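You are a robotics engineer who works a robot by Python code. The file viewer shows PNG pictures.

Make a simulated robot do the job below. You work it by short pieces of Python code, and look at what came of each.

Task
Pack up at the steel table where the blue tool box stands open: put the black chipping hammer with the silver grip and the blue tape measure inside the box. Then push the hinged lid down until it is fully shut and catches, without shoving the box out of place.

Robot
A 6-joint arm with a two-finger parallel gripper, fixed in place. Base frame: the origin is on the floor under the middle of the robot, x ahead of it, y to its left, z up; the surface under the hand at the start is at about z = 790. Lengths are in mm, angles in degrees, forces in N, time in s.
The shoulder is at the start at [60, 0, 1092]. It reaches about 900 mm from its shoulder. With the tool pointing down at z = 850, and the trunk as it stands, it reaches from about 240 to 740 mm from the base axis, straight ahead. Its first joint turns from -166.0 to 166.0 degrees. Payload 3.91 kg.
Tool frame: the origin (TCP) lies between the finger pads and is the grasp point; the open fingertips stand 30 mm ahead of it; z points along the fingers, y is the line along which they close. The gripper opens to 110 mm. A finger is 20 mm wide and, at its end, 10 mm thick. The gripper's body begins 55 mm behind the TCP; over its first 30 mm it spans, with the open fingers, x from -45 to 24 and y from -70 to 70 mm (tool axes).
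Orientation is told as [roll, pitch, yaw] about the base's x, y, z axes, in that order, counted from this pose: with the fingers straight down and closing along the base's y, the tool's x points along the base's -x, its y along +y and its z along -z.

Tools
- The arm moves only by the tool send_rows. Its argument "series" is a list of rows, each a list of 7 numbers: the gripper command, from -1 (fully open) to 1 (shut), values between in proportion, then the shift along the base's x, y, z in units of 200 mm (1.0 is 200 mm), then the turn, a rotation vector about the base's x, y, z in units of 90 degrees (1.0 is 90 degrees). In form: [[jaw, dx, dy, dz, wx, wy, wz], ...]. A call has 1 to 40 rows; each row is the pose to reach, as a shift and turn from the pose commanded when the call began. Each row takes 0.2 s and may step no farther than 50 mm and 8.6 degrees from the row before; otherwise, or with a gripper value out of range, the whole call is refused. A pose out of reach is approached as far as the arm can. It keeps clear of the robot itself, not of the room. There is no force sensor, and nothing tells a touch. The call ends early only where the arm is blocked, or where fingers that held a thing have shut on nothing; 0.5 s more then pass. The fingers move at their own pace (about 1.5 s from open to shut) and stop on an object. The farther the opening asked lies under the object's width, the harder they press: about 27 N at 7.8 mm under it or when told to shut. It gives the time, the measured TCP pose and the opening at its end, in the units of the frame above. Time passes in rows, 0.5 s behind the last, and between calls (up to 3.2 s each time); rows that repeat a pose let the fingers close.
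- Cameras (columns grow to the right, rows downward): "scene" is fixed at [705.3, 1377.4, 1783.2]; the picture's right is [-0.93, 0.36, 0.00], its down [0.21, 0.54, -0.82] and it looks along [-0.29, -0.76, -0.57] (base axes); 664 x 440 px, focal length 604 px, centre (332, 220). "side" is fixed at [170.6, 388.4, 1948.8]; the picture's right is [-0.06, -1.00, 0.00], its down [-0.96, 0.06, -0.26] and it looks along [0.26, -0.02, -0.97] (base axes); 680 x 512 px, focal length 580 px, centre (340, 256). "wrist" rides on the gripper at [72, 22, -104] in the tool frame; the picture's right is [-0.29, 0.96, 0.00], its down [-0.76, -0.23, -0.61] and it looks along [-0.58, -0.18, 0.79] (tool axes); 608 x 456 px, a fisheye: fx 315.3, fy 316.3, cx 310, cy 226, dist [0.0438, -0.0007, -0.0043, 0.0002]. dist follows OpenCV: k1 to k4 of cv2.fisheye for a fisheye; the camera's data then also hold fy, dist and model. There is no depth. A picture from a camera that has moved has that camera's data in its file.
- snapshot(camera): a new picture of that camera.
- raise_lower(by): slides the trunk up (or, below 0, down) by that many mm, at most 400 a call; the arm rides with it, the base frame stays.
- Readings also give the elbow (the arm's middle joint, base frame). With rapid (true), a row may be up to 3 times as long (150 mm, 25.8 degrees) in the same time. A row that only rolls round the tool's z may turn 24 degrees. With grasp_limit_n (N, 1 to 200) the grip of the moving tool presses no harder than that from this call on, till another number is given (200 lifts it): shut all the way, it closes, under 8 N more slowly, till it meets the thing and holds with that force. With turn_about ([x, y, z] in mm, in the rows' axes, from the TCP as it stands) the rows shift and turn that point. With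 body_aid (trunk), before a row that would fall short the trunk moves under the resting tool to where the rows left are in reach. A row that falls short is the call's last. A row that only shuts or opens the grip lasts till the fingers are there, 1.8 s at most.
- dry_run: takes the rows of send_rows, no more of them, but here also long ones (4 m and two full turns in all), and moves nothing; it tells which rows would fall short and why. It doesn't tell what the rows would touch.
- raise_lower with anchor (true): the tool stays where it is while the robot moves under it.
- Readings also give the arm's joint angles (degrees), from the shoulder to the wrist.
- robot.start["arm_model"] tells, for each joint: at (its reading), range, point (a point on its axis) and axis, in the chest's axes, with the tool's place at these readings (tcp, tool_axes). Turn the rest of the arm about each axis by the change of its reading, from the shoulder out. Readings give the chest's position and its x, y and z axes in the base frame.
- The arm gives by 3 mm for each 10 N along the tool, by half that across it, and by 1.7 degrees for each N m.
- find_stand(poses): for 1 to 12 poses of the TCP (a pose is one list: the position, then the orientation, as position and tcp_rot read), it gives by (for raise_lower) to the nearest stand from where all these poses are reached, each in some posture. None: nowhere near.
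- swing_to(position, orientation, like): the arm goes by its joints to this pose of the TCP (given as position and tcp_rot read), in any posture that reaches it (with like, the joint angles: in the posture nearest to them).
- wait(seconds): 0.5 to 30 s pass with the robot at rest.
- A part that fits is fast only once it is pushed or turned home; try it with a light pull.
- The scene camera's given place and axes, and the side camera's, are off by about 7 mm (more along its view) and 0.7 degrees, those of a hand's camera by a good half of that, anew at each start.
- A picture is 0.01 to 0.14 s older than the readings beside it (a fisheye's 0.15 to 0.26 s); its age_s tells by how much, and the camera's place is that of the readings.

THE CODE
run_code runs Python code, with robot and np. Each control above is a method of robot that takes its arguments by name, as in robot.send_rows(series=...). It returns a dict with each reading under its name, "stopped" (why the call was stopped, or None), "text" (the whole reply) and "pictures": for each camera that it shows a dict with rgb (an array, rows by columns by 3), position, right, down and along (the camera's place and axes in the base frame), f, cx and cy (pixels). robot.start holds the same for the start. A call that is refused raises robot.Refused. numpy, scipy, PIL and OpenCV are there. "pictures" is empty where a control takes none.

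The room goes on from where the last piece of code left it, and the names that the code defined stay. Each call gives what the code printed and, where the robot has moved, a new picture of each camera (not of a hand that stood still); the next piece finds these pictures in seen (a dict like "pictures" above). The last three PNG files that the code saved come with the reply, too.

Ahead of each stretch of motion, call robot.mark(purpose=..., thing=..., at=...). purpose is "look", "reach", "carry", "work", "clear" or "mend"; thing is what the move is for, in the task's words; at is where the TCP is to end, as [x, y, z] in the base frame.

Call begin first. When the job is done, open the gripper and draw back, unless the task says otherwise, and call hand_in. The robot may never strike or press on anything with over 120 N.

Request:
begin()

```text
The code runs in /workdir/runs/start0.
time_s: 0.0
position: [285.6, 276.7, 1285.4]
tcp_rot: [-0.1, 0.0, -0.1]
grip_width: 110.1
joint angles: [-50.8, 8.0, 0.0, 71.2, 0.0, 100.8, 50.8]
elbow: [73.7, 16.4, 1456.6]
trunk travel left (down, up): [-532.0, 58.0]
chest position: [-0.5, 1.7, 1092.5]
chest axes: [[1.0, -0.0002, -0.0001], [0.0002, 1.0, -0.0009], [0.0001, 0.0009, 1.0]]
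at 0 s; pictures: scene, wrist, side
```

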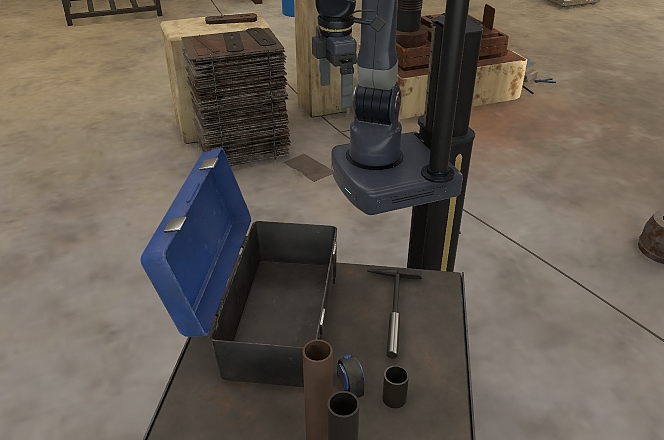

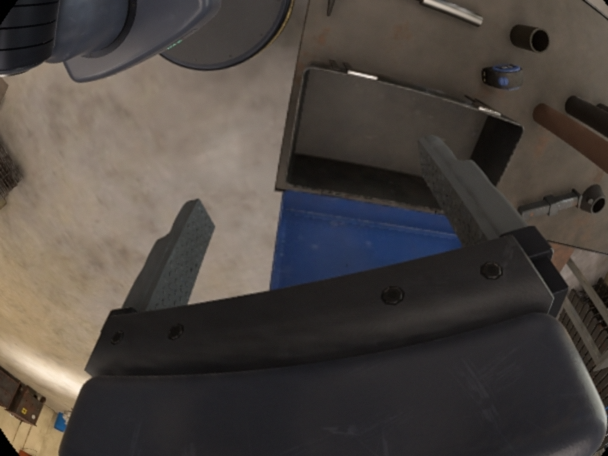

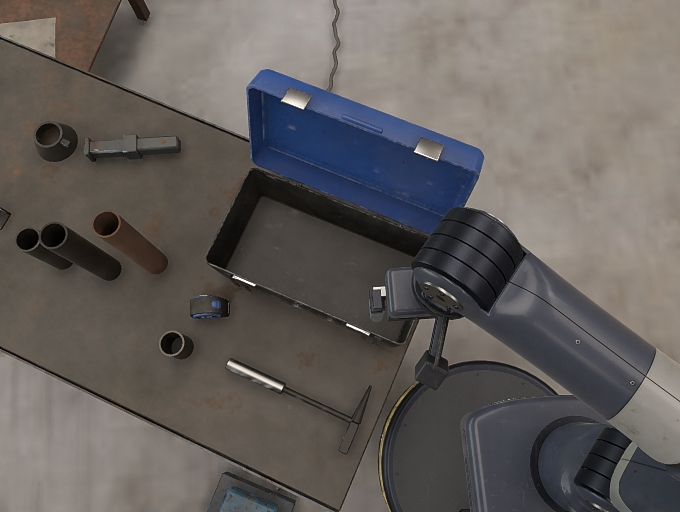

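```python
from PIL import Image
import cv2, json
S=robot.start
print({k:v for k,v in S.items() if k not in('pictures',)})
for k,p in S['pictures'].items():
    print(k,{a:b for a,b in p.items() if a!='rgb'})
def crop(p,box,s,name):
    im=Image.fromarray(p['rgb']).crop(box)
    im=im.resize((im.width*s,im.height*s),Image.BICUBIC); im.save(name)
P0=S['pictures']
crop(P0['side'],(140,40,500,480),3,'a.png')
crop(P0['scene'],(120,130,480,440),3,'b.png')
crop(P0['wrist'],(260,0,608,290),3,'c.png')
```

```text
{'stopped': None, 'text': 'time_s: 0.0\nposition: [285.6, 276.7, 1285.4]\ntcp_rot: [-0.1, 0.0, -0.1]\ngrip_width: 110.1\njoint angles: [-50.8, 8.0, 0.0, 71.2, 0.0, 100.8, 50.8]\nelbow: [73.7, 16.4, 1456.6]\ntrunk travel left (down, up): [-532.0, 58.0]\nchest position: [-0.5, 1.7, 1092.5]\nchest axes: [[1.0, -0.0002, -0.0001], [0.0002, 1.0, -0.0009], [0.0001, 0.0009, 1.0]]', 'time_s': 0.0, 'position': [285.6, 276.7, 1285.4], 'tcp_rot': [-0.1, 0.0, -0.1], 'grip_width': 110.1, 'joint angles': [-50.8, 8.0, 0.0, 71.2, 0.0, 100.8, 50.8], 'elbow': [73.7, 16.4, 1456.6], 'trunk travel left (down, up)': [-532.0, 58.0], 'chest position': [-0.5, 1.7, 1092.5], 'chest axes': [[1.0, -0.0002, -0.0001], [0.0002, 1.0, -0.0009], [0.0001, 0.0009, 1.0]], 'arm_model': {'at': [-50.77, 8.0, 0.0, 71.24, 0.0, 100.76, 50.78], 'range': [[-164.0, 164.0], [-84.0, 118.0], [0.0, 0.0], [2.0, 152.0], [-164.0, 164.0], [-115.0, 115.0], [-172.0, 172.0]], 'point': [[59.9, -0.9, -165.5], [59.9, -1.0, 0.2], [69.5, 10.7, 108.3], [73.1, 14.9, 364.8], [143.5, 101.1, 355.5], [285.4, 274.9, 398.3], [285.4, 275.0, 328.3]], 'axis': [[0.0001, 0.0009, -1.0], [-0.7746, 0.6324, 0.0005], [0.0, 0.0, 0.0], [-0.7746, 0.6324, 0.0005], [0.6213, 0.7608, 0.1875], [-0.7746, 0.6324, 0.0005], [0.0002, 0.0009, -1.0]], 'slides': [False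, False, False, False, False, False, False], 'tcp': [285.4, 275.1, 193.3], 'tool_axes': [[-1.0, 0.0002, -0.0002], [0.0002, 1.0, 0.0009], [0.0002, 0.0009, -1.0]]}}
scene {'position': array([ 705.3, 1377.4, 1783.2]), 'right': array([-0.9335,  0.3586,  0.    ]), 'down': array([ 0.2059,  0.536 , -0.8187]), 'along': array([-0.2936, -0.7643, -0.5742]), 'f': 604.4, 'cx': 332.0, 'cy': 220.0, 'age_s': 0.023}
wrist {'position': array([ 211.9,  301.1, 1388.5]), 'right': array([ 0.2901,  0.9569, -0.0024]), 'down': array([ 0.7598, -0.2289,  0.6086]), 'along': array([ 0.5818, -0.1784, -0.7935]), 'f': 315.3, 'cx': 310.0, 'cy': 226.0, 'fy': 316.3, 'dist': array([ 0.0438, -0.0007, -0.0043,  0.0002]), 'model': 'fisheye', 'age_s': 0.199}
side {'position': array([ 170.6,  388.4, 1948.8]), 'right': array([-0.0598, -0.9982,  0.    ]), 'down': array([-0.9638,  0.0577, -0.2603]), 'along': array([ 0.2599, -0.0156, -0.9655]), 'f': 580.2, 'cx': 340.0, 'cy': 256.0, 'age_s': 0.05}
at 0 s; pictures: a.png, b.png, c.png
```

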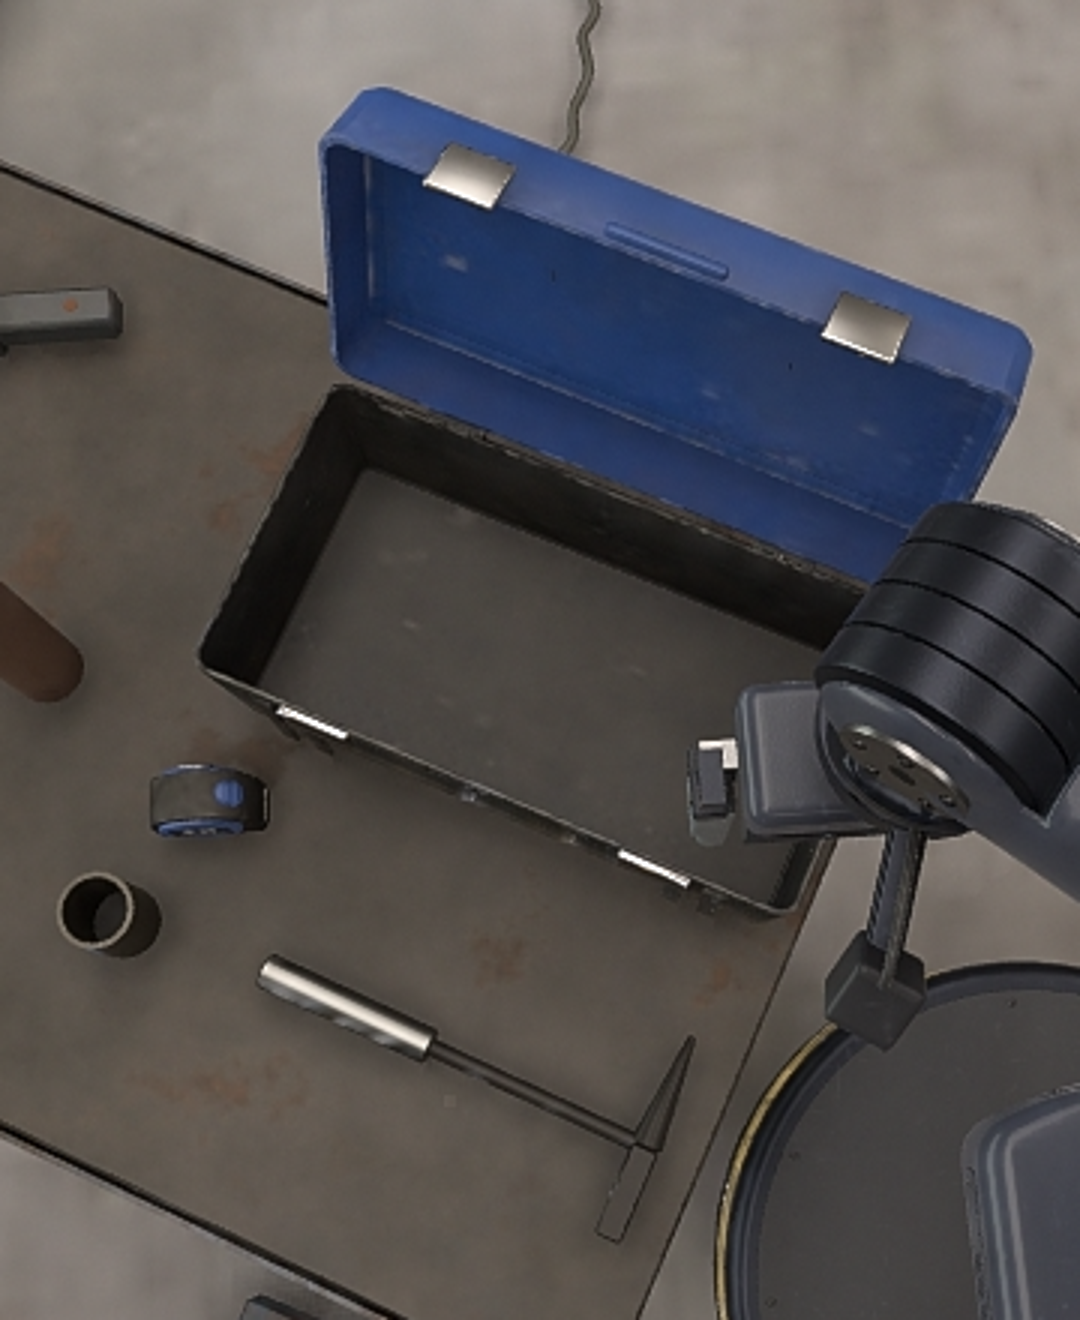

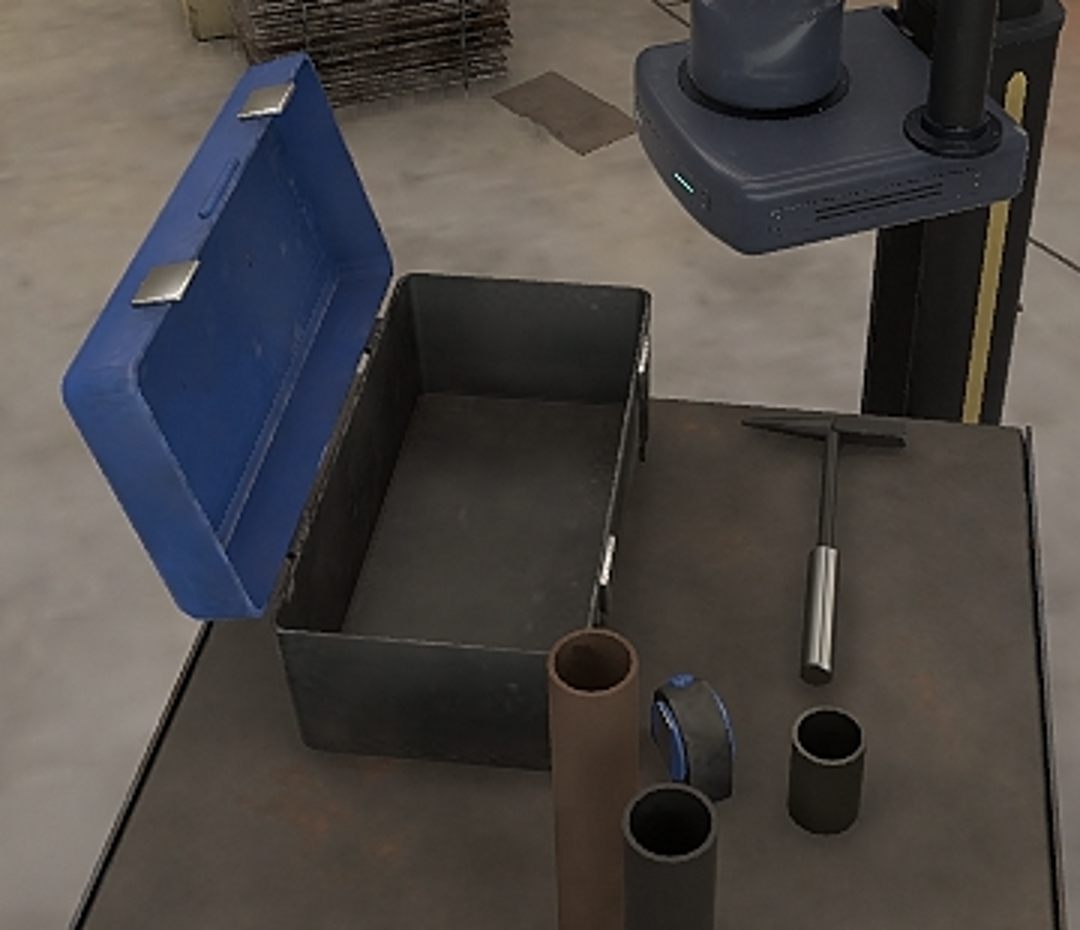

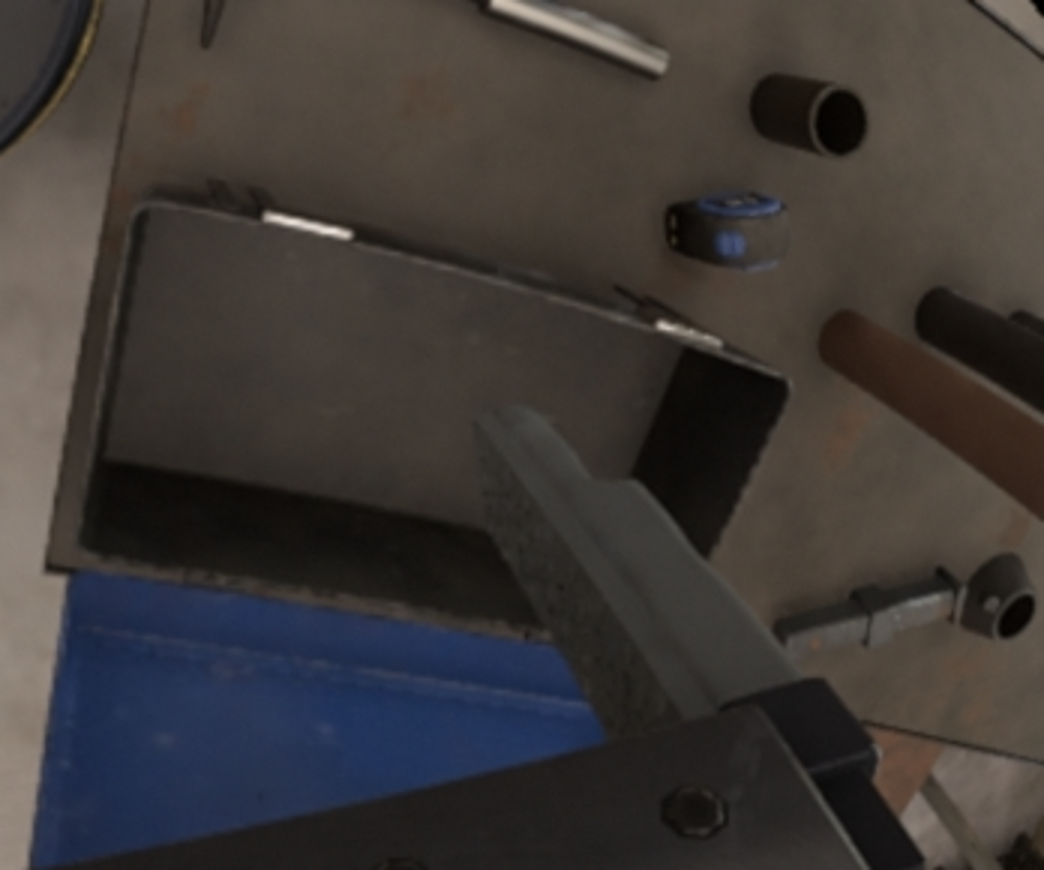

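```python
np.set_printoptions(precision=1,suppress=True,linewidth=160)
def ray(p,u,v):
    if p.get('model')=='fisheye':
        K=np.array([[p['f'],0,p['cx']],[0,p['fy'],p['cy']],[0,0,1.]])
        xd=(u-p['cx'])/p['f']; yd=(v-p['cy'])/p['fy']; td=np.hypot(xd,yd); k=p['dist']; t=td
        for i in range(30): t=td/(1+k[0]*t**2+k[1]*t**4+k[2]*t**6+k[3]*t**8)
        c=np.array([np.sin(t)*xd/max(td,1e-9),np.sin(t)*yd/max(td,1e-9),np.cos(t)])
    else: c=np.array([(u-p['cx'])/p['f'],(v-p['cy'])/p['f'],1])
    d=c[0]*np.array(p['right'])+c[1]*np.array(p['down'])+c[2]*np.array(p['along'])
    return np.array(p['position'],float),d/np.linalg.norm(d)
def proj(p,X):
    d=np.array(X,float)-p['position']; c=np.array([d@p['right'],d@p['down'],d@p['along']])
    if p.get('model')=='fisheye':
        r=np.hypot(c[0],c[1]); t=np.arctan2(r,c[2]); k=p['dist']; td=t*(1+k[0]*t**2+k[1]*t**4+k[2]*t**6+k[3]*t**8)
        return np.array([p['cx']+p['f']*td*c[0]/r,p['cy']+p['fy']*td*c[1]/r])
    return np.array([p['cx']+p['f']*c[0]/c[2],p['cy']+p['f']*c[1]/c[2]])
def onz(p,u,v,z):
    o,d=ray(p,u,v); return o+d*(z-o[2])/d[2]
def tri(obs):
    A=np.zeros((3,3));b=np.zeros(3);R=[ray(*o) for o in obs]
    for o,d in R:
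        M=np.eye(3)-np.outer(d,d);A+=M;b+=M@o
    X=np.linalg.solve(A,b)
    return X,np.array([np.linalg.norm(np.cross(X-o,d)) for o,d in R])
sd=lambda x,y:(P0['side'],140+(x+.5)/3-.5,40+(y+.5)/3-.5)
sc=lambda x,y:(P0['scene'],120+(x+.5)/3-.5,130+(y+.5)/3-.5)
wr=lambda x,y:(P0['wrist'],260+(x+.5)/3-.5,(y+.5)/3-.5)
pts={
'ham_tip':[sd(692,1037),sc(742,422),wr(205,47)],
'ham_chisel':[sd(608,1238),sc(906,440)],
'ham_cross':[sd(645,1146),sc(832,428)],
'grip_start':[sd(430,1045),sc(825,551),wr(490,5)],
'grip_end':[sd(266,973),sc(817,673),wr(665,62)],
'tape_btn':[sd(230,792),sc(682,682),wr(731,244)],
'pipe_s_top':[sd(96,913),sc(829,733),wr(839,121)],
'latchL':[sd(312,721),sc(608,562),wr(688,333)],
'latchR':[sd(654,867),sc(644,354),wr(308,225)],
'lidlatchL':[sd(470,177),sc(166,283)],
'lidlatchR':[sd(866,327),sc(266,100)],
'rimFR':[sd(787,914),sc(650,290),wr(135,205)],
'rimBL':[sd(335,385),sc(277,628)],
'rimFL':[sd(198,665),wr(790,380)],
'rimBR':[sc(402,274),wr(80,548)],
'floorBL':[sd(365,465),sc(330,680)],
'floorBR':[sc(420,394),wr(105,460)],
'brown_top':[(P0['side'],106,223),sc(592,660)],
}
for k,o in pts.items():
    print(k,*tri(o))
```

```text
ham_tip [215.8 329.3 822.2] [1.6 5.6 4.2]
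ham_chisel [ 94.8 390.7 814.4] [4.9 4.9]
ham_cross [148.8 364.  822.7] [4.1 4.1]
grip_start [222.5 493.4 824.7] [0.9 8.1 8.8]
grip_end [274.2 597.7 818.9] [1.3 3.9 4.7]
tape_btn [382.5 609.2 864.2] [1.3 4.1 4.1]
pipe_s_top [312.6 689.6 870.5] [2.6 3.5 5.7]
latchL [409.9 545.5 925.5] [3.2 3.2 3.9]
latchR [308.7 348.9 933.1] [1.6 4.1 2.8]
lidlatchL [ 648.8  427.7 1137.5] [1.4 1.4]
lidlatchR [ 547.9  231.7 1142.1] [0. 0.]
rimFR [276.3 274.2 935.7] [2.  5.6 3.9]
rimBL [627.1 529.7 929.6] [0.5 0.5]
rimFL [456.  618.8 912.5] [2. 2.]
rimBR [449.6 186.1 934.2] [2.8 2.8]
floorBL [598.2 520.7 861. ] [1.4 1.4]
floorBR [448.4 196.6 818.9] [0.3 0.3]
brown_top [ 487.2  745.6 1062.9] [0.9 0.9]
at 0 s; pictures: none, as the robot has not moved
```

```python
def cropb(p,box,s,name,g=0.7):
    a=(255*(p['rgb']/255.)**g).astype(np.uint8)
    im=Image.fromarray(a).crop(box)
    im=im.resize((im.width*s,im.height*s),Image.BICUBIC); im.save(name)
cropb(P0['side'],(150,260,420,470),5,'a.png')
cropb(P0['scene'],(290,250,440,420),7,'b.png')
cropb(P0['scene'],(280,0,480,220),5,'c.png')
```

```text
at 0 s; pictures: a.png, b.png, c.png
```

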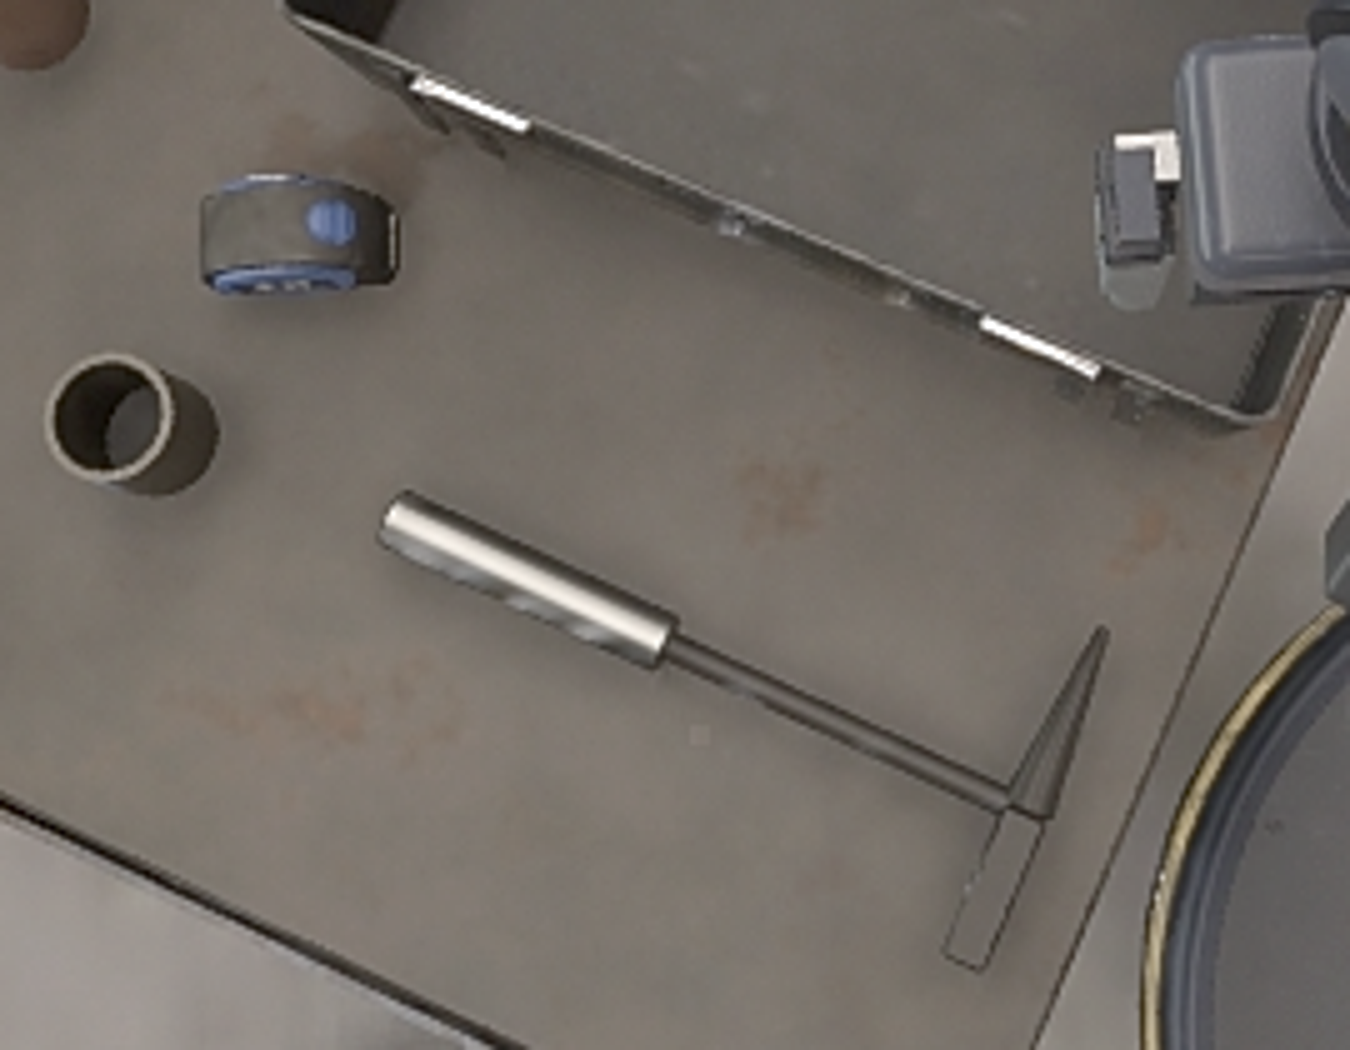

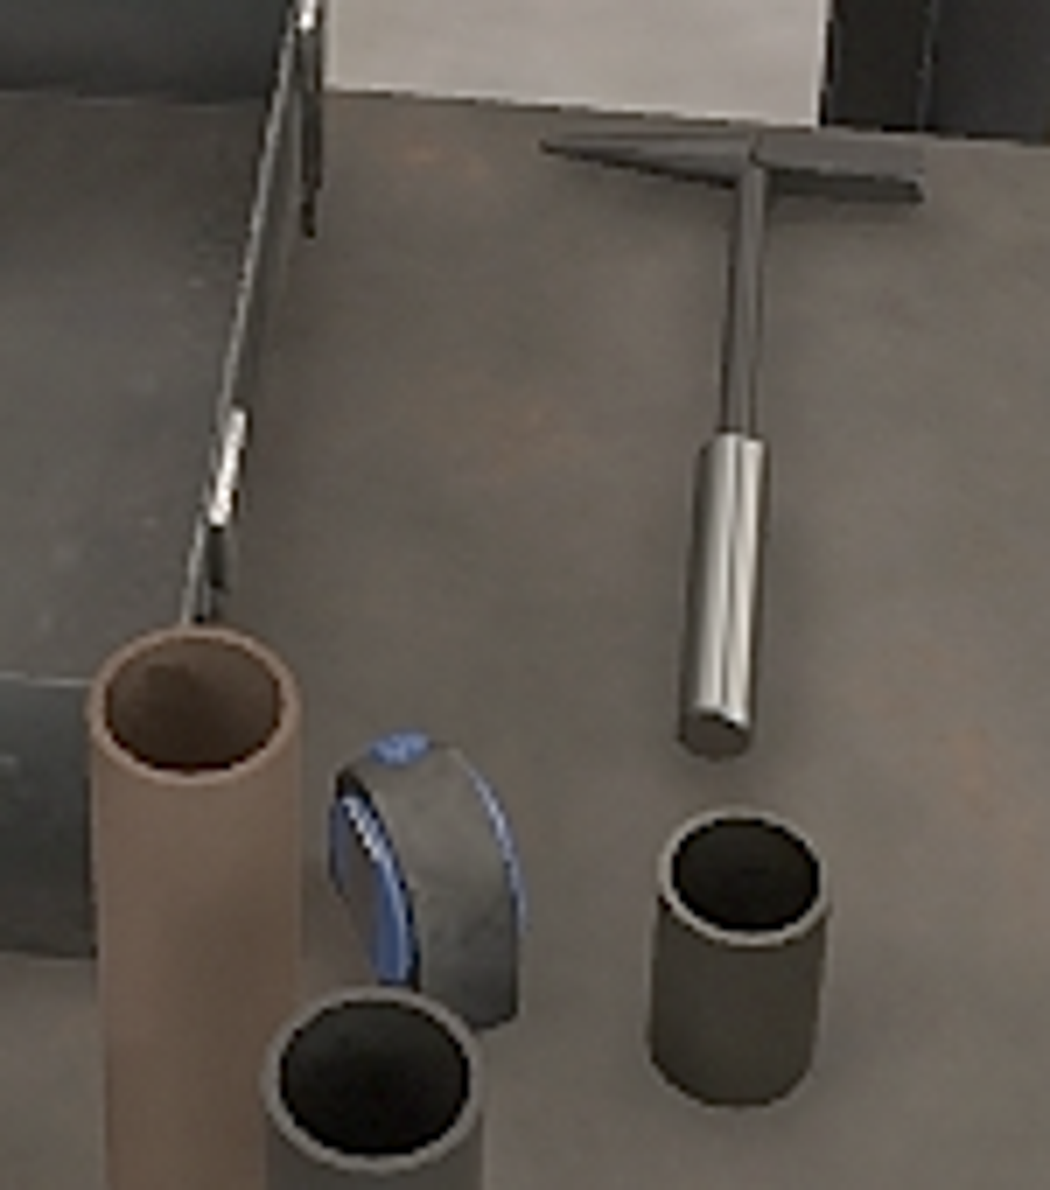

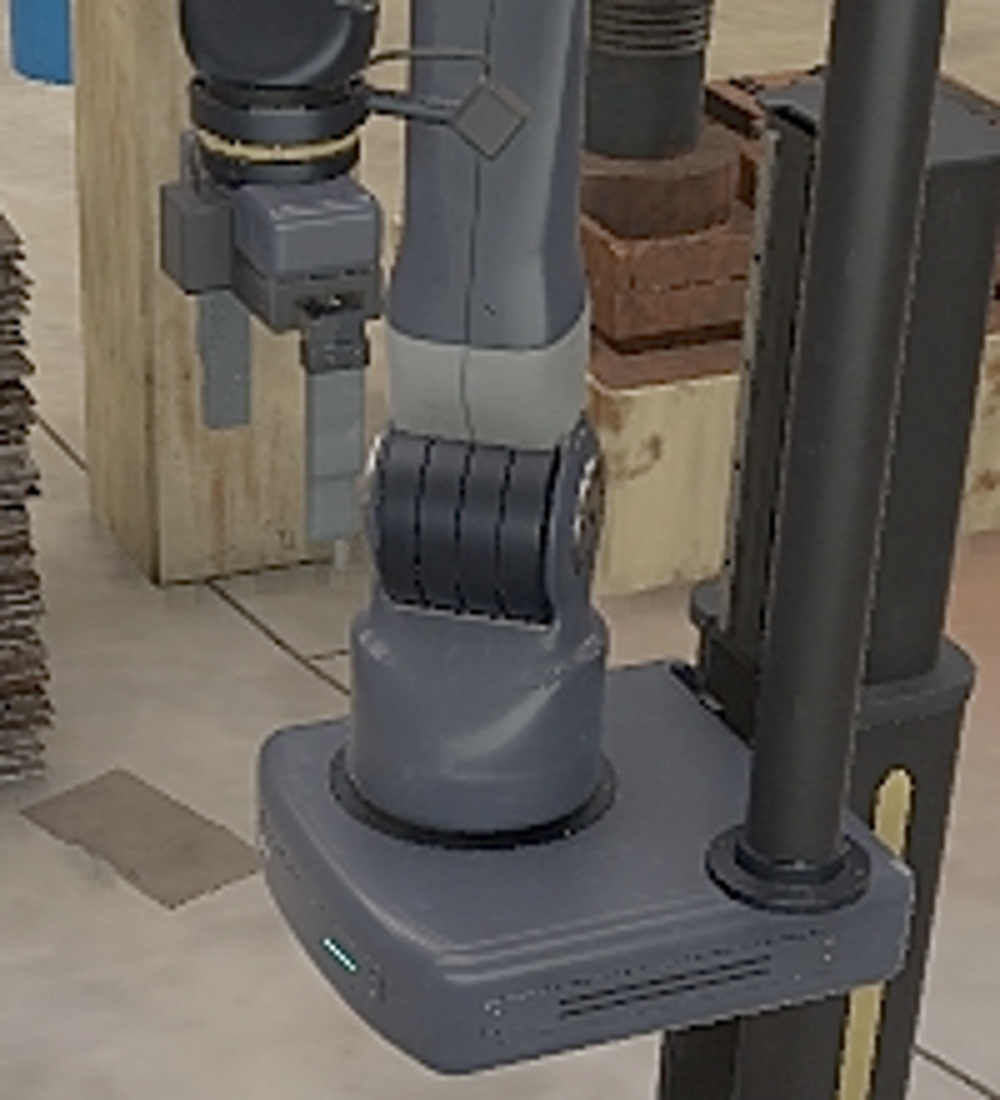

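```python
T=np.array(S['position'])
for nm,off in {'+y outer':[0,65,-30],'+y inner':[0,55,-30],'-y inner':[0,-55,-30],'+y in -x':[-10,55,-30],'+y in +x':[10,55,-30],'+y out -x':[-10,65,-30],'-y in -x':[-10,-55,-30],'-y in +x':[10,-55,-30]}.items():
    X=T+off
    print(nm,(proj(P0['scene'],X)+.5-[280,0])*5,(proj(P0['side'],X)+.5-[150,260])*5,proj(P0['wrist'],X))
cropb(P0['wrist'],(400,110,480,190),10,'a.png')
cropb(P0['wrist'],(150,180,230,260),10,'b.png')
cropb(P0['wrist'],(400,0,608,260),5,'c.png')
```

```text
+y outer [313.1 582.8] [1117.2  260. ] [436.7 154. ]
+y inner [303.9 572.8] [1158.5  257.5] [417.1 158.5]
-y inner [210.2 470.8] [1611.8  230.6] [208.  213.1]
+y in -x [326.8 569. ] [1161.7  298.6] [414.5 139.6]
+y in +x [281.  576.6] [1155.3  216.7] [419.3 176.3]
+y out -x [336.1 578.9] [1120.3  301.1] [434.8 135. ]
-y in -x [231.9 467.4] [1616.7  271.5] [199.4 198. ]
-y in +x [188.5 474.1] [1606.9  190. ] [216.3 227.4]
at 0 s; pictures: a.png, b.png, c.png
```

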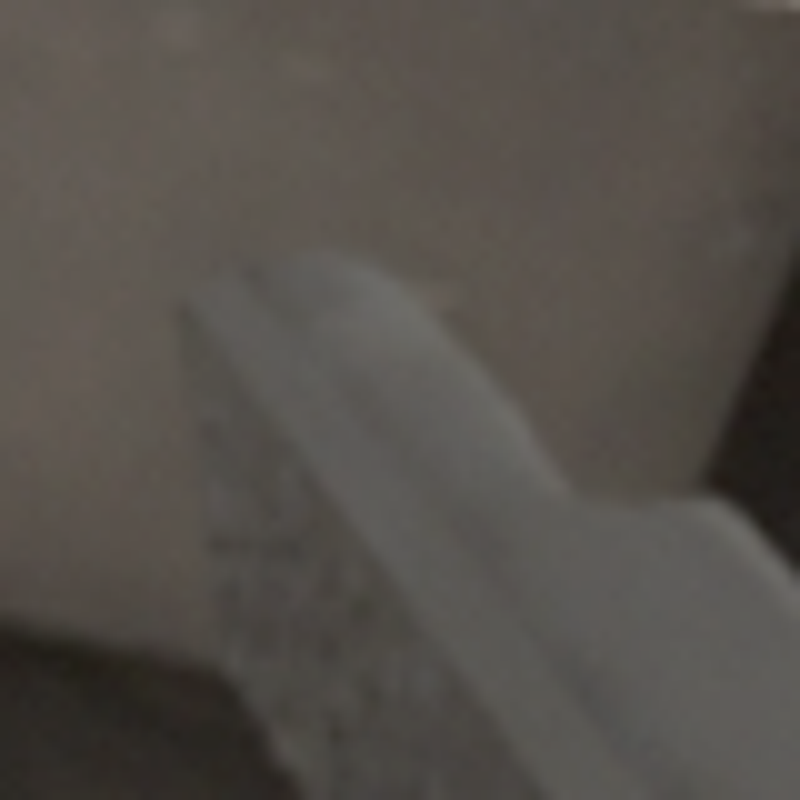

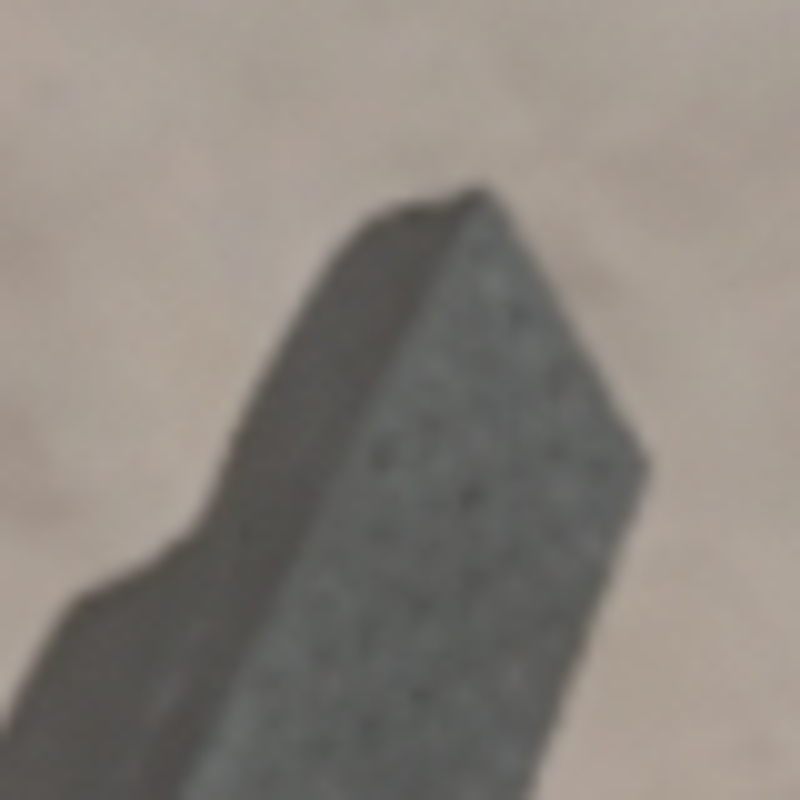

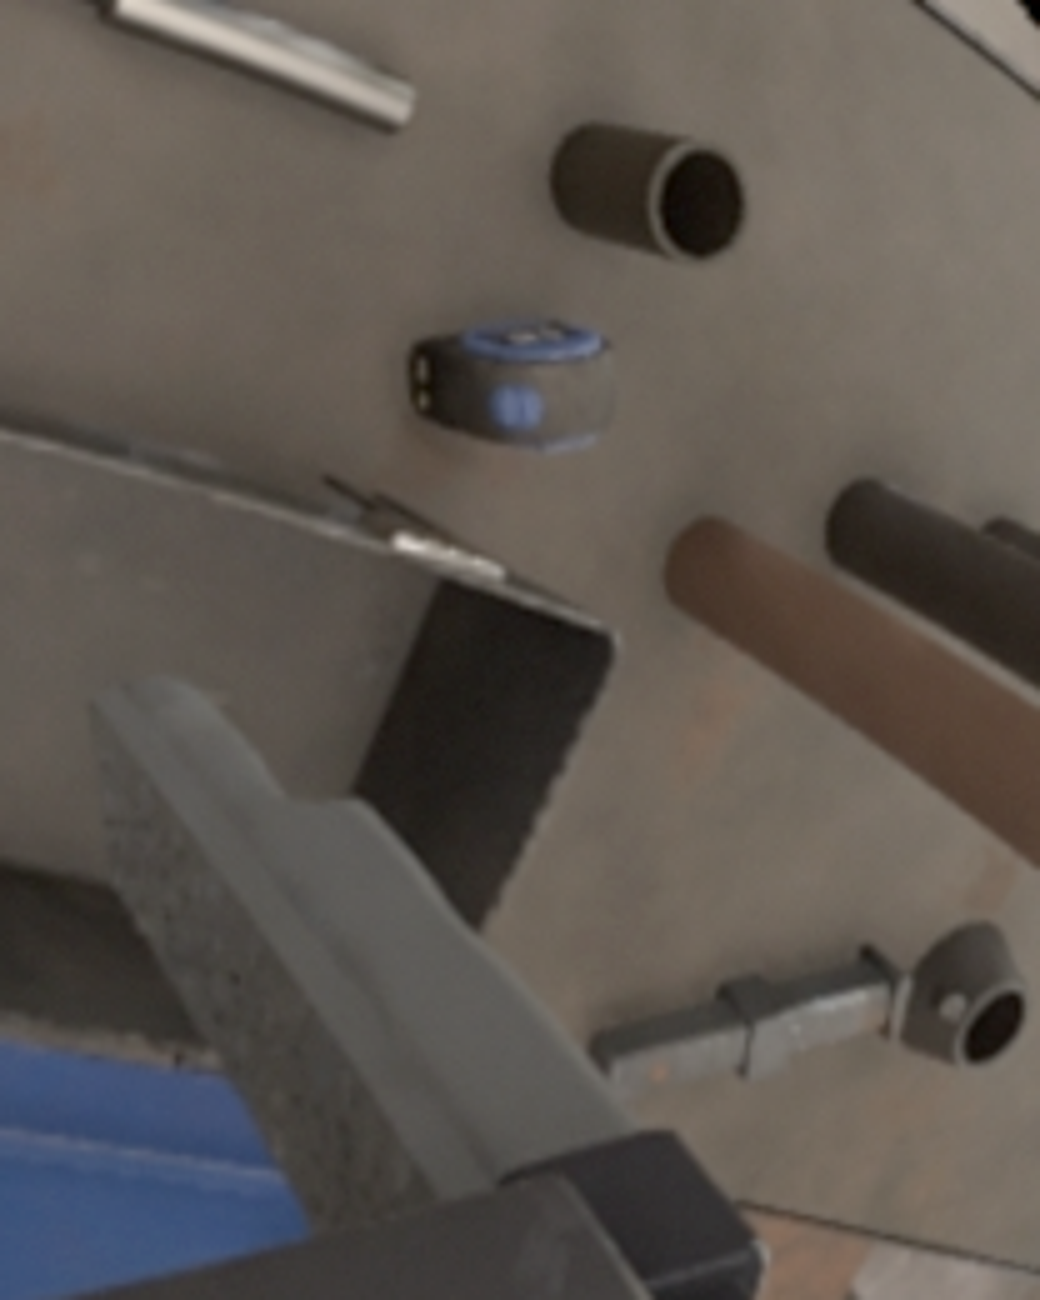

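```python
from scipy.spatial.transform import Rotation as Ro
from scipy.optimize import least_squares
R0=np.diag([-1.,1,-1])
def Rtool(rpy): return Ro.from_euler('xyz',rpy,degrees=True).as_matrix()@R0
def corr(p,c):
    q=dict(p); M=np.array([p['right'],p['down'],p['along']]).T
    M2=M@Ro.from_rotvec(np.radians(c[3:])).as_matrix()
    q['position']=np.array(p['position'])+M@c[:3]; q['right'],q['down'],q['along']=M2.T
    return q
for k in P0: P0[k]['name']=k
def mk(p,x0,y0,s): return lambda x,y:(p,x0+(x+.5)/s-.5,y0+(y+.5)/s-.5)
sdA=mk(P0['side'],150,260,5); scB=mk(P0['scene'],290,250,7); scC=mk(P0['scene'],280,0,5)
wA=mk(P0['wrist'],400,110,10); wB=mk(P0['wrist'],150,180,10); wC=mk(P0['wrist'],400,0,5)
known=[(T+[0,60,-30],scC(330,540)),(T+[0,-55,-30],scC(227,428)),(T+[-10,60,-30],sdA(1135,308)),
 (T+[-10,55,-30],wA(178,295)),(T+[-10,-55,-30],wB(487,182)),(T+[10,-55,-30],wB(653,460))]
free={
'ham_tip':[sdA(1104,627),scB(541,147),wr(205,47)],
'grip_end':[sdA(392,517),scB(716,733),wC(407,105)],
'tape_btn':[sdA(331,221),scB(400,746),wC(517,405)],
'pipe_s_top':[sdA(110,420),scB(745,875),wC(698,201)],
'latchL':[sdA(470,104),scB(228,465),wC(447,556)],
'latchR':[sdA(1040,347),sc(644,354),wr(308,225)],
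'lidlatchL':pts['lidlatchL'],'lidlatchR':pts['lidlatchR'],
'brown_top':[(P0['side'],106,223),scB(195,705)],
'chisel':[sdA(964,964),scB(921,172)],
}
names=['scene','side','wrist']
def bundle():
    global C,XP
    ks=list(free)
    x0=np.concatenate([np.zeros(18)]+[tri(free[k])[0] for k in ks])
    def res(x):
        c={n:x[6*i:6*i+6] for i,n in enumerate(names)}; r=[]
        cache={}
        def cp(p):
            if id(p) not in cache: cache[id(p)]=corr(p,c[p['name']])
            return cache[id(p)]
        for n in names:
            s=0.55 if n=='wrist' else 1
            r+=list(c[n]/(s*np.array([4,4,7,.45,.45,.45])))
        for X,(p,u,v) in known: r+=list((proj(cp(p),X)-[u,v])/0.8)
        for i,k in enumerate(ks):
            for p,u,v in free[k]: r+=list((proj(cp(p),x[18+3*i:21+3*i])-[u,v])/0.6)
        return np.array(r)
    s=least_squares(res,x0,loss='soft_l1')
    C={n:s.x[6*i:6*i+6] for i,n in enumerate(names)}
    XP={k:s.x[18+3*i:21+3*i] for i,k in enumerate(ks)}
    for n in C: print(n,np.round(C[n],2).tolist())
    print('rms',np.sqrt(np.mean(s.fun**2)))
    for k in XP: print(k,XP[k])
bundle()
cc=lambda p:corr(p,C[p['name']])
def tric(obs): return tri([(cc(p),u,v) for p,u,v in obs])
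def onzc(o,z): return onz(cc(o[0]),o[1],o[2],z)
for k,o in pts.items(): print(k,*tric(o))
print('table corner',tric([(P0['side'],338,510),sc(1029,428)]))
```

```text
scene [0.27, 2.22, 3.25, -0.61, -0.42, 0.07]
side [2.06, -1.25, 3.27, 0.06, -0.01, 0.46]
wrist [-0.34, -0.1, 2.37, -0.02, 0.04, -0.16]
rms 0.5028230993198746
ham_tip [221.1 327.4 797.5]
grip_end [281.4 601.3 801.9]
tape_btn [389.4 612.  850.1]
pipe_s_top [319.4 694.1 855.8]
latchL [417.2 547.4 911.9]
latchR [315.5 347.8 912.2]
lidlatchL [ 659.   424.6 1121.5]
lidlatchR [ 557.6  225.  1122.2]
brown_top [ 496.   748.  1049.7]
chisel [101.2 389.1 798.1]
ham_tip [220.7 327.4 798.1] [0.7 0.5 0.8]
ham_chisel [100.2 389.6 791.1] [0.9 0.9]
ham_cross [154.7 362.2 799. ] [0.5 0.5]
grip_start [227.8 495.2 805.6] [1.5 3.  4.2]
grip_end [280.4 600.9 802.4] [2.  0.8 1.7]
tape_btn [389.9 612.5 849. ] [1.2 1.1 0.4]
pipe_s_top [319.1 693.5 856.8] [1.  0.4 0.6]
latchL [417.8 548.1 910.3] [1.3 0.6 0.9]
latchR [315.5 347.7 912.1] [0.6 0.8 0.5]
lidlatchL [ 659.1  424.6 1121.6] [0.5 0.5]
lidlatchR [ 557.6  225.  1122.2] [0.1 0.1]
rimFR [282.3 270.6 912. ] [0.5 2.1 2. ]
rimBL [638.  528.5 911.9] [0.8 0.8]
rimFL [459.2 618.1 908.9] [0.4 0.4]
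rimBR [461.1 180.8 912.2] [2.2 2.2]
floorBL [609.2 519.7 841.9] [1.4 1.4]
floorBR [459.8 191.5 794.4] [0.1 0.1]
brown_top [ 496.1  747.4 1050.6] [0.3 0.3]
table corner (array([ -3.5, 406.1, 785.3]), array([4., 4.]))
at 0 s; pictures: none, as the robot has not moved
```

```python
ang=np.radians(63.0); U=np.array([np.cos(ang),np.sin(ang),0]); V=np.array([np.sin(ang),-np.cos(ang),0]); Z=np.array([0,0,1.])
O=np.array([366.4,447.6,0])
B=lambda X:np.array([(X-O)@U,(X-O)@V,X[2]])
W=lambda u,v,z:O+u*U+v*V+z*Z
for k in XP: print(k,B(XP[k]))
for k,o in pts.items(): print(k,B(tric(o)[0]))
print('rim pts')
for o in [sd(265,520),sd(600,478),sd(550,822),sd(815,875),sc(520,281),sc(420,642),sc(340,440),sc(622,450)]: print(B(onzc(o,911)))
print('lid')
for k,o in {'ribL':[sd(607,230),sc(205,215)],'ribR':[sd(728,273),sc(237,158)],'topL':[sd(372,88),sc(63,388)],'rimL':[sd(325,140),sc(135,372)],'topR':[sd(1028,335),sc(250,68)],'rimR':[sd(1015,398),sc(305,55)]}.items():
    X,e=tric(o);print(k,B(X),e)
print('hammer')
for o in [sdA(392,517),sdA(668,642),sdA(1008,803),sdA(1027,812),sdA(408,490),sdA(378,542),sdA(682,617),sdA(655,668),sdA(850,713),sdA(838,740)]:
    X=onzc(o,801);print(X,B(X))
print('tape')
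for o,z in [(sdA(201,200),825),(sdA(202,280),825),(sdA(398,200),795),(sdA(398,280),795),(sdA(280,175),845),(sdA(280,265),850),(sdA(280,295),800)]:
    X=onzc(o,z);print(X,B(X))
for o in [[(P0['side'],53,236),scB(374,1078)]]: print(tric(o))
print(onzc((P0['side'],27,240),1000),onzc((P0['side'],155,262),789))
cropb(P0['scene'],(130,135,280,350),6,'a.png')
cropb(P0['side'],(235,55,500,250),5,'b.png')
```

```text
ham_tip [-173.1  -74.9  797.5]
grip_end [  98.4 -145.5  801.9]
tape_btn [157.  -54.1 850.1]
pipe_s_top [ 198.3 -153.8  855.8]
latchL [112.   -0.  911.9]
latchR [-112.    -0.1  912.2]
lidlatchL [ 112.4  271.1 1121.5]
lidlatchR [-111.5  271.4 1122.2]
brown_top [ 326.5  -20.9 1049.7]
chisel [-172.5 -209.7  798.1]
ham_tip [-173.3  -75.3  798.1]
ham_chisel [-172.5 -210.8  791.1]
ham_cross [-172.2 -149.9  799. ]
grip_start [ -20.5 -145.1  805.6]
grip_end [  97.6 -146.2  802.4]
tape_btn [157.6 -53.9 849. ]
pipe_s_top [ 197.6 -153.8  856.8]
latchL [112.9   0.1 910.3]
latchR [-112.1    0.   912.1]
lidlatchL [ 112.4  271.2 1121.6]
lidlatchR [-111.5  271.4 1122.2]
rimFR [-195.9    5.4  912. ]
rimBL [195.4 205.3 911.9]
rimFL [194.1   5.3 908.9]
rimBR [-194.8  205.5  912.2]
floorBL [174.4 183.6 841.9]
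floorBR [-185.8  199.5  794.4]
brown_top [ 326.1  -20.5 1050.6]
rim pts
[196.9 106.3 911. ]
[ 14.2 214.8 911. ]
[-44.6   1.1 911. ]
[-202.3   33.8  911. ]
[-198.3  110.2  911. ]
[197.  110.4 911. ]
[ 10.  208.8 911. ]
[ -0.4   3.3 911. ]
lid
ribL [  33.7  271.5 1119.8] [0.1 0.1]
ribR [ -34.6  271.1 1121.7] [1. 1.]
topL [ 191.8  311.5 1099.2] [0.6 0.6]
rimL [ 194.4  263.4 1117.3] [0.7 0.7]
topR [-191.   309.6 1102.3] [0.9 0.9]
rimR [-196.1  267.3 1113.3] [1.3 1.3]
hammer
[281.4 600.1 801. ] [  97.3 -145.   801. ]
[226.6 494.8 801. ] [ -21.4 -145.9  801. ]
[158.3 368.4 801. ] [-165.  -149.5  801. ]
[154.5 361.4 801. ] [-173.  -149.7  801. ]
[291.4 593.7 801. ] [  96.1 -133.1  801. ]
[272.2 605.7 801. ] [  98.1 -155.7  801. ]
[235.7 489.  801. ] [ -22.5 -135.2  801. ]
[217.2 500.2 801. ] [ -20.9 -156.8  801. ]
[195.4 426.3 801. ] [ -96.6 -142.7  801. ]
[185.8 431.5 801. ] [ -96.4 -153.6  801. ]
tape
[407.1 668.4 825. ] [215.2 -63.9 825. ]
[375.4 668.  825. ] [200.4 -92.  825. ]
[408.  596.6 795. ] [151.7 -30.6 795. ]
[375.5 597.2 795. ] [137.4 -59.8 795. ]
[410.7 632.8 845. ] [185.2 -44.6 845. ]
[374.6 632.  850. ] [168.  -76.4 850. ]
[371.8 643.3 800. ] [176.8 -84.  800. ]
(array([ 488.3,  843. , 1028.1]), array([1.2, 1.2]))
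[ 492.7  901.3 1000. ] [498.4 749.1 789. ]
at 0 s; pictures: a.png, b.png
```

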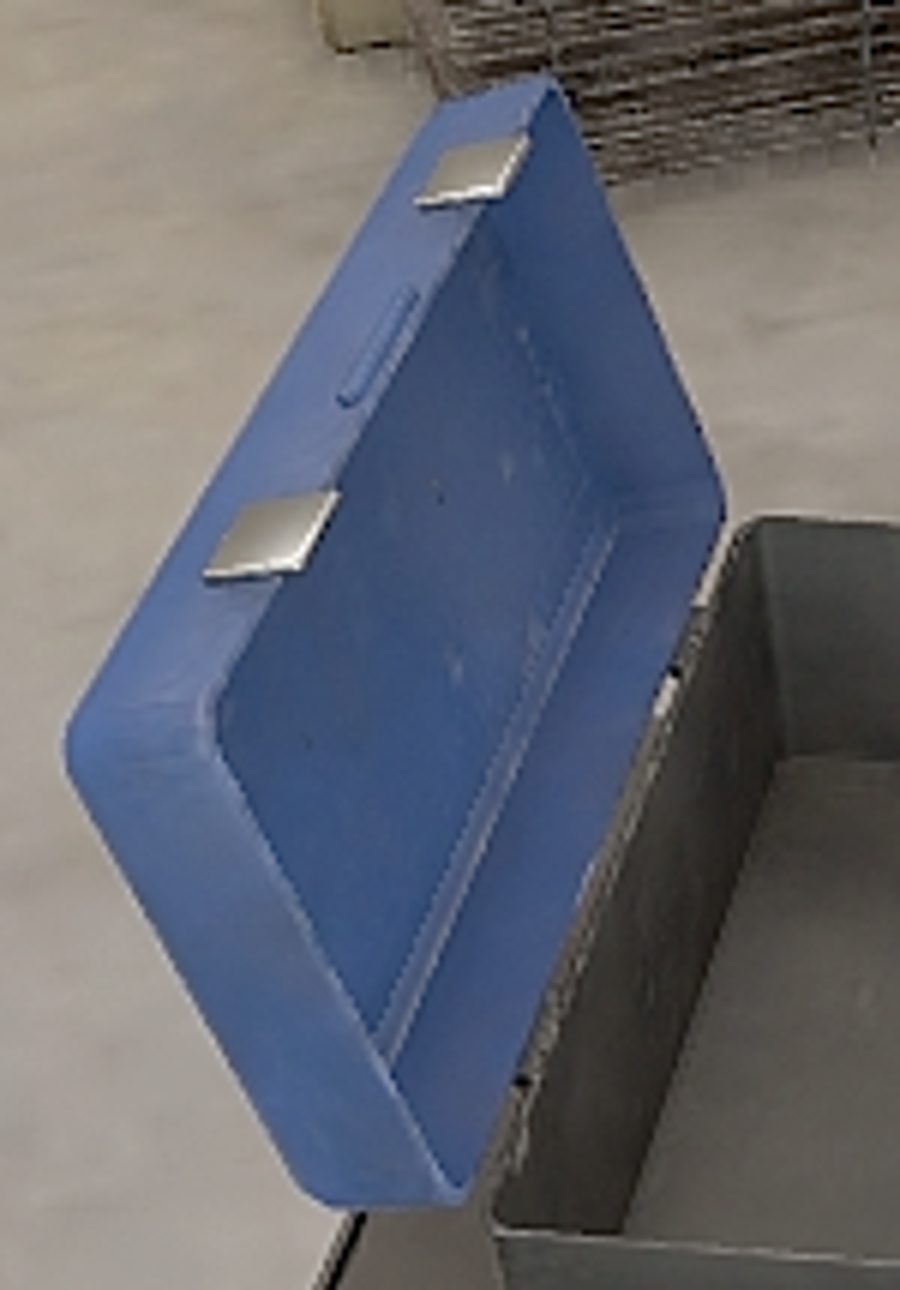

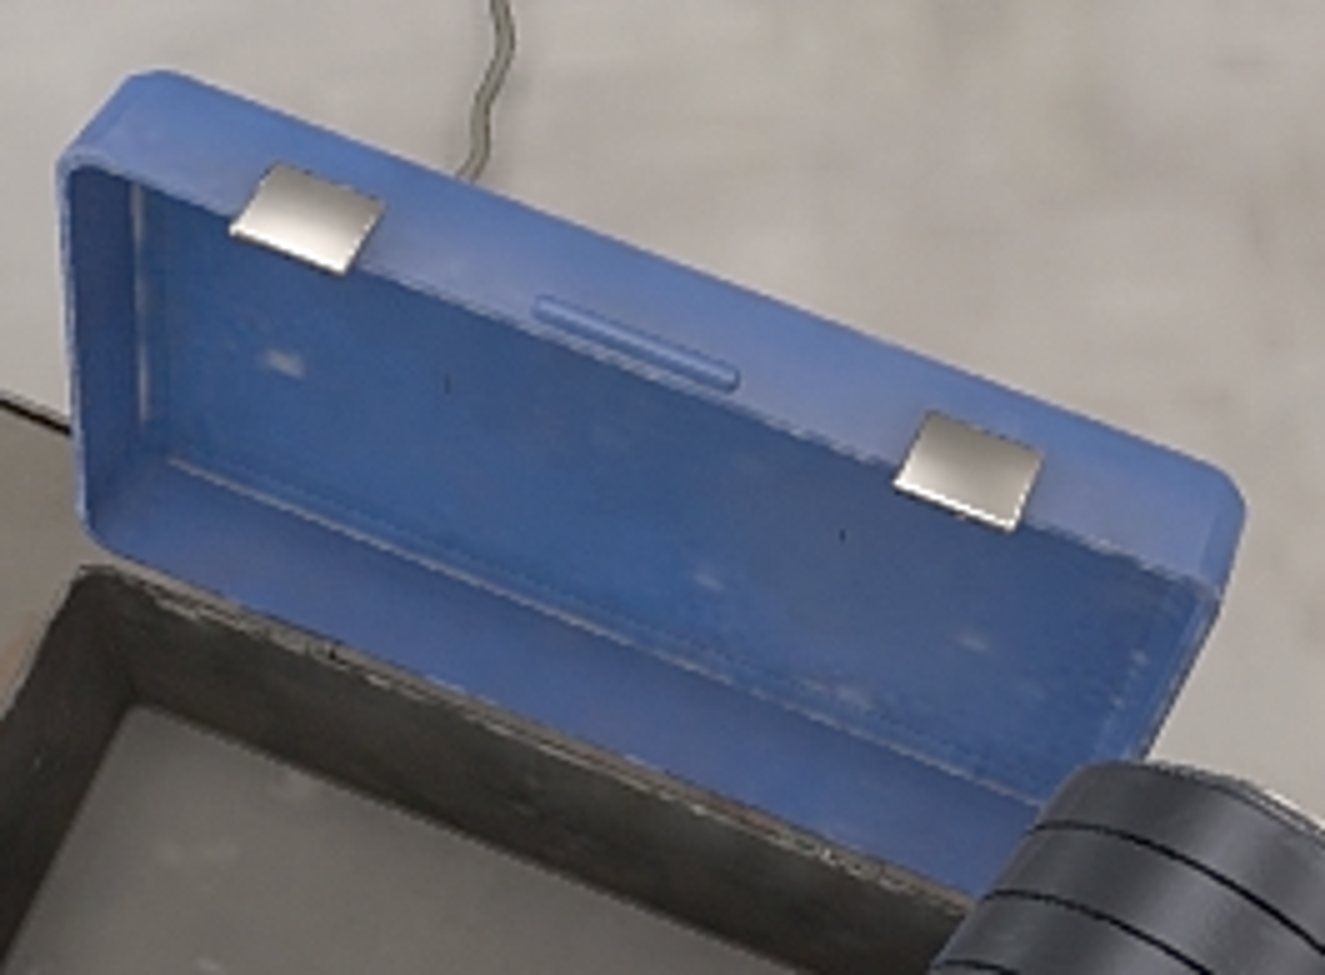

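```python
Rt=Rtool(S['tcp_rot'])
def tool_on(o,axis,val):
    a,d=ray(cc(o[0]),o[1],o[2]); a=Rt.T@(a-T); d=Rt.T@d
    return a+d*(val-a[axis])/d[axis]
w=P0['wrist']
for px in [(112,311),(513,235),(300,285)]: print('rail low edge',tool_on((w,*px),2,-55))
for px in [(85,371),(553,298),(548,315),(90,379)]: print('rail top',tool_on((w,*px),0,22))
for o in [scC(275,332),scC(378,316),scC(275,280),scC(378,266),scC(275,225),scC(380,210)]: print('end face',tool_on(o,1,55),tool_on(o,1,60))
for o in [sdA(1178,60),sdA(1198,285)]: print('top',tool_on(o,2,-100))
for o in [scC(490,80),scC(530,118),scC(490,160),scC(450,122)]: print('cam',tool_on(o,1,25))
for o in [sd(826,1000),sd(865,932),sd(925,965),sd(890,1050)]: print('cam',tool_on(o,2,-120))
cropb(P0['side'],(350,190,560,400),5,'a.png')
print(robot.find_stand(poses=[list(W(-70,-147,822))+[0,0,63],list(W(-60,106,826))+[0,0,63],[391,634,845,0,0,90],list(W(130,106,850))+[0,0,63],list(W(0,340,1100))+[0,0,0],list(W(0,30,990))+[0,0,0]])['text'])
```

```text
rail low edge [ 25.6 -49.  -55. ]
rail low edge [ 23.8  54.4 -55. ]
rail low edge [ 23.8   6.5 -55. ]
rail top [ 22.  -54.3 -72.5]
rail top [ 22.   55.3 -71.8]
rail top [ 22.   52.5 -74.8]
rail top [ 22.  -50.6 -74.8]
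end face [-21.   55.  -57.1] [-22.9  60.  -59.2]
end face [ 21.8  55.  -57.4] [ 19.7  60.  -59.5]
end face [-20.9  55.  -77.7] [-22.8  60.  -79.7]
end face [ 21.5  55.  -77.4] [ 19.4  60.  -79.5]
end face [-20.9  55.  -99. ] [ -22.8   60.  -100.9]
end face [ 21.9  55.  -99.3] [  19.8   60.  -101.2]
top [ -19.3   56.7 -100. ]
top [  25.8   56.6 -100. ]
cam [  79.6   25.  -133.3]
cam [  97.5   25.  -116.5]
cam [  81.    25.  -101.9]
cam [  63.2   25.  -118.9]
cam [  82.3   39.5 -120. ]
cam [  62.6   25.5 -120. ]
cam [  73.8    8.2 -120. ]
cam [  98.4   21.6 -120. ]
by: None
at 0 s; pictures: scene, wrist, side, a.png
```

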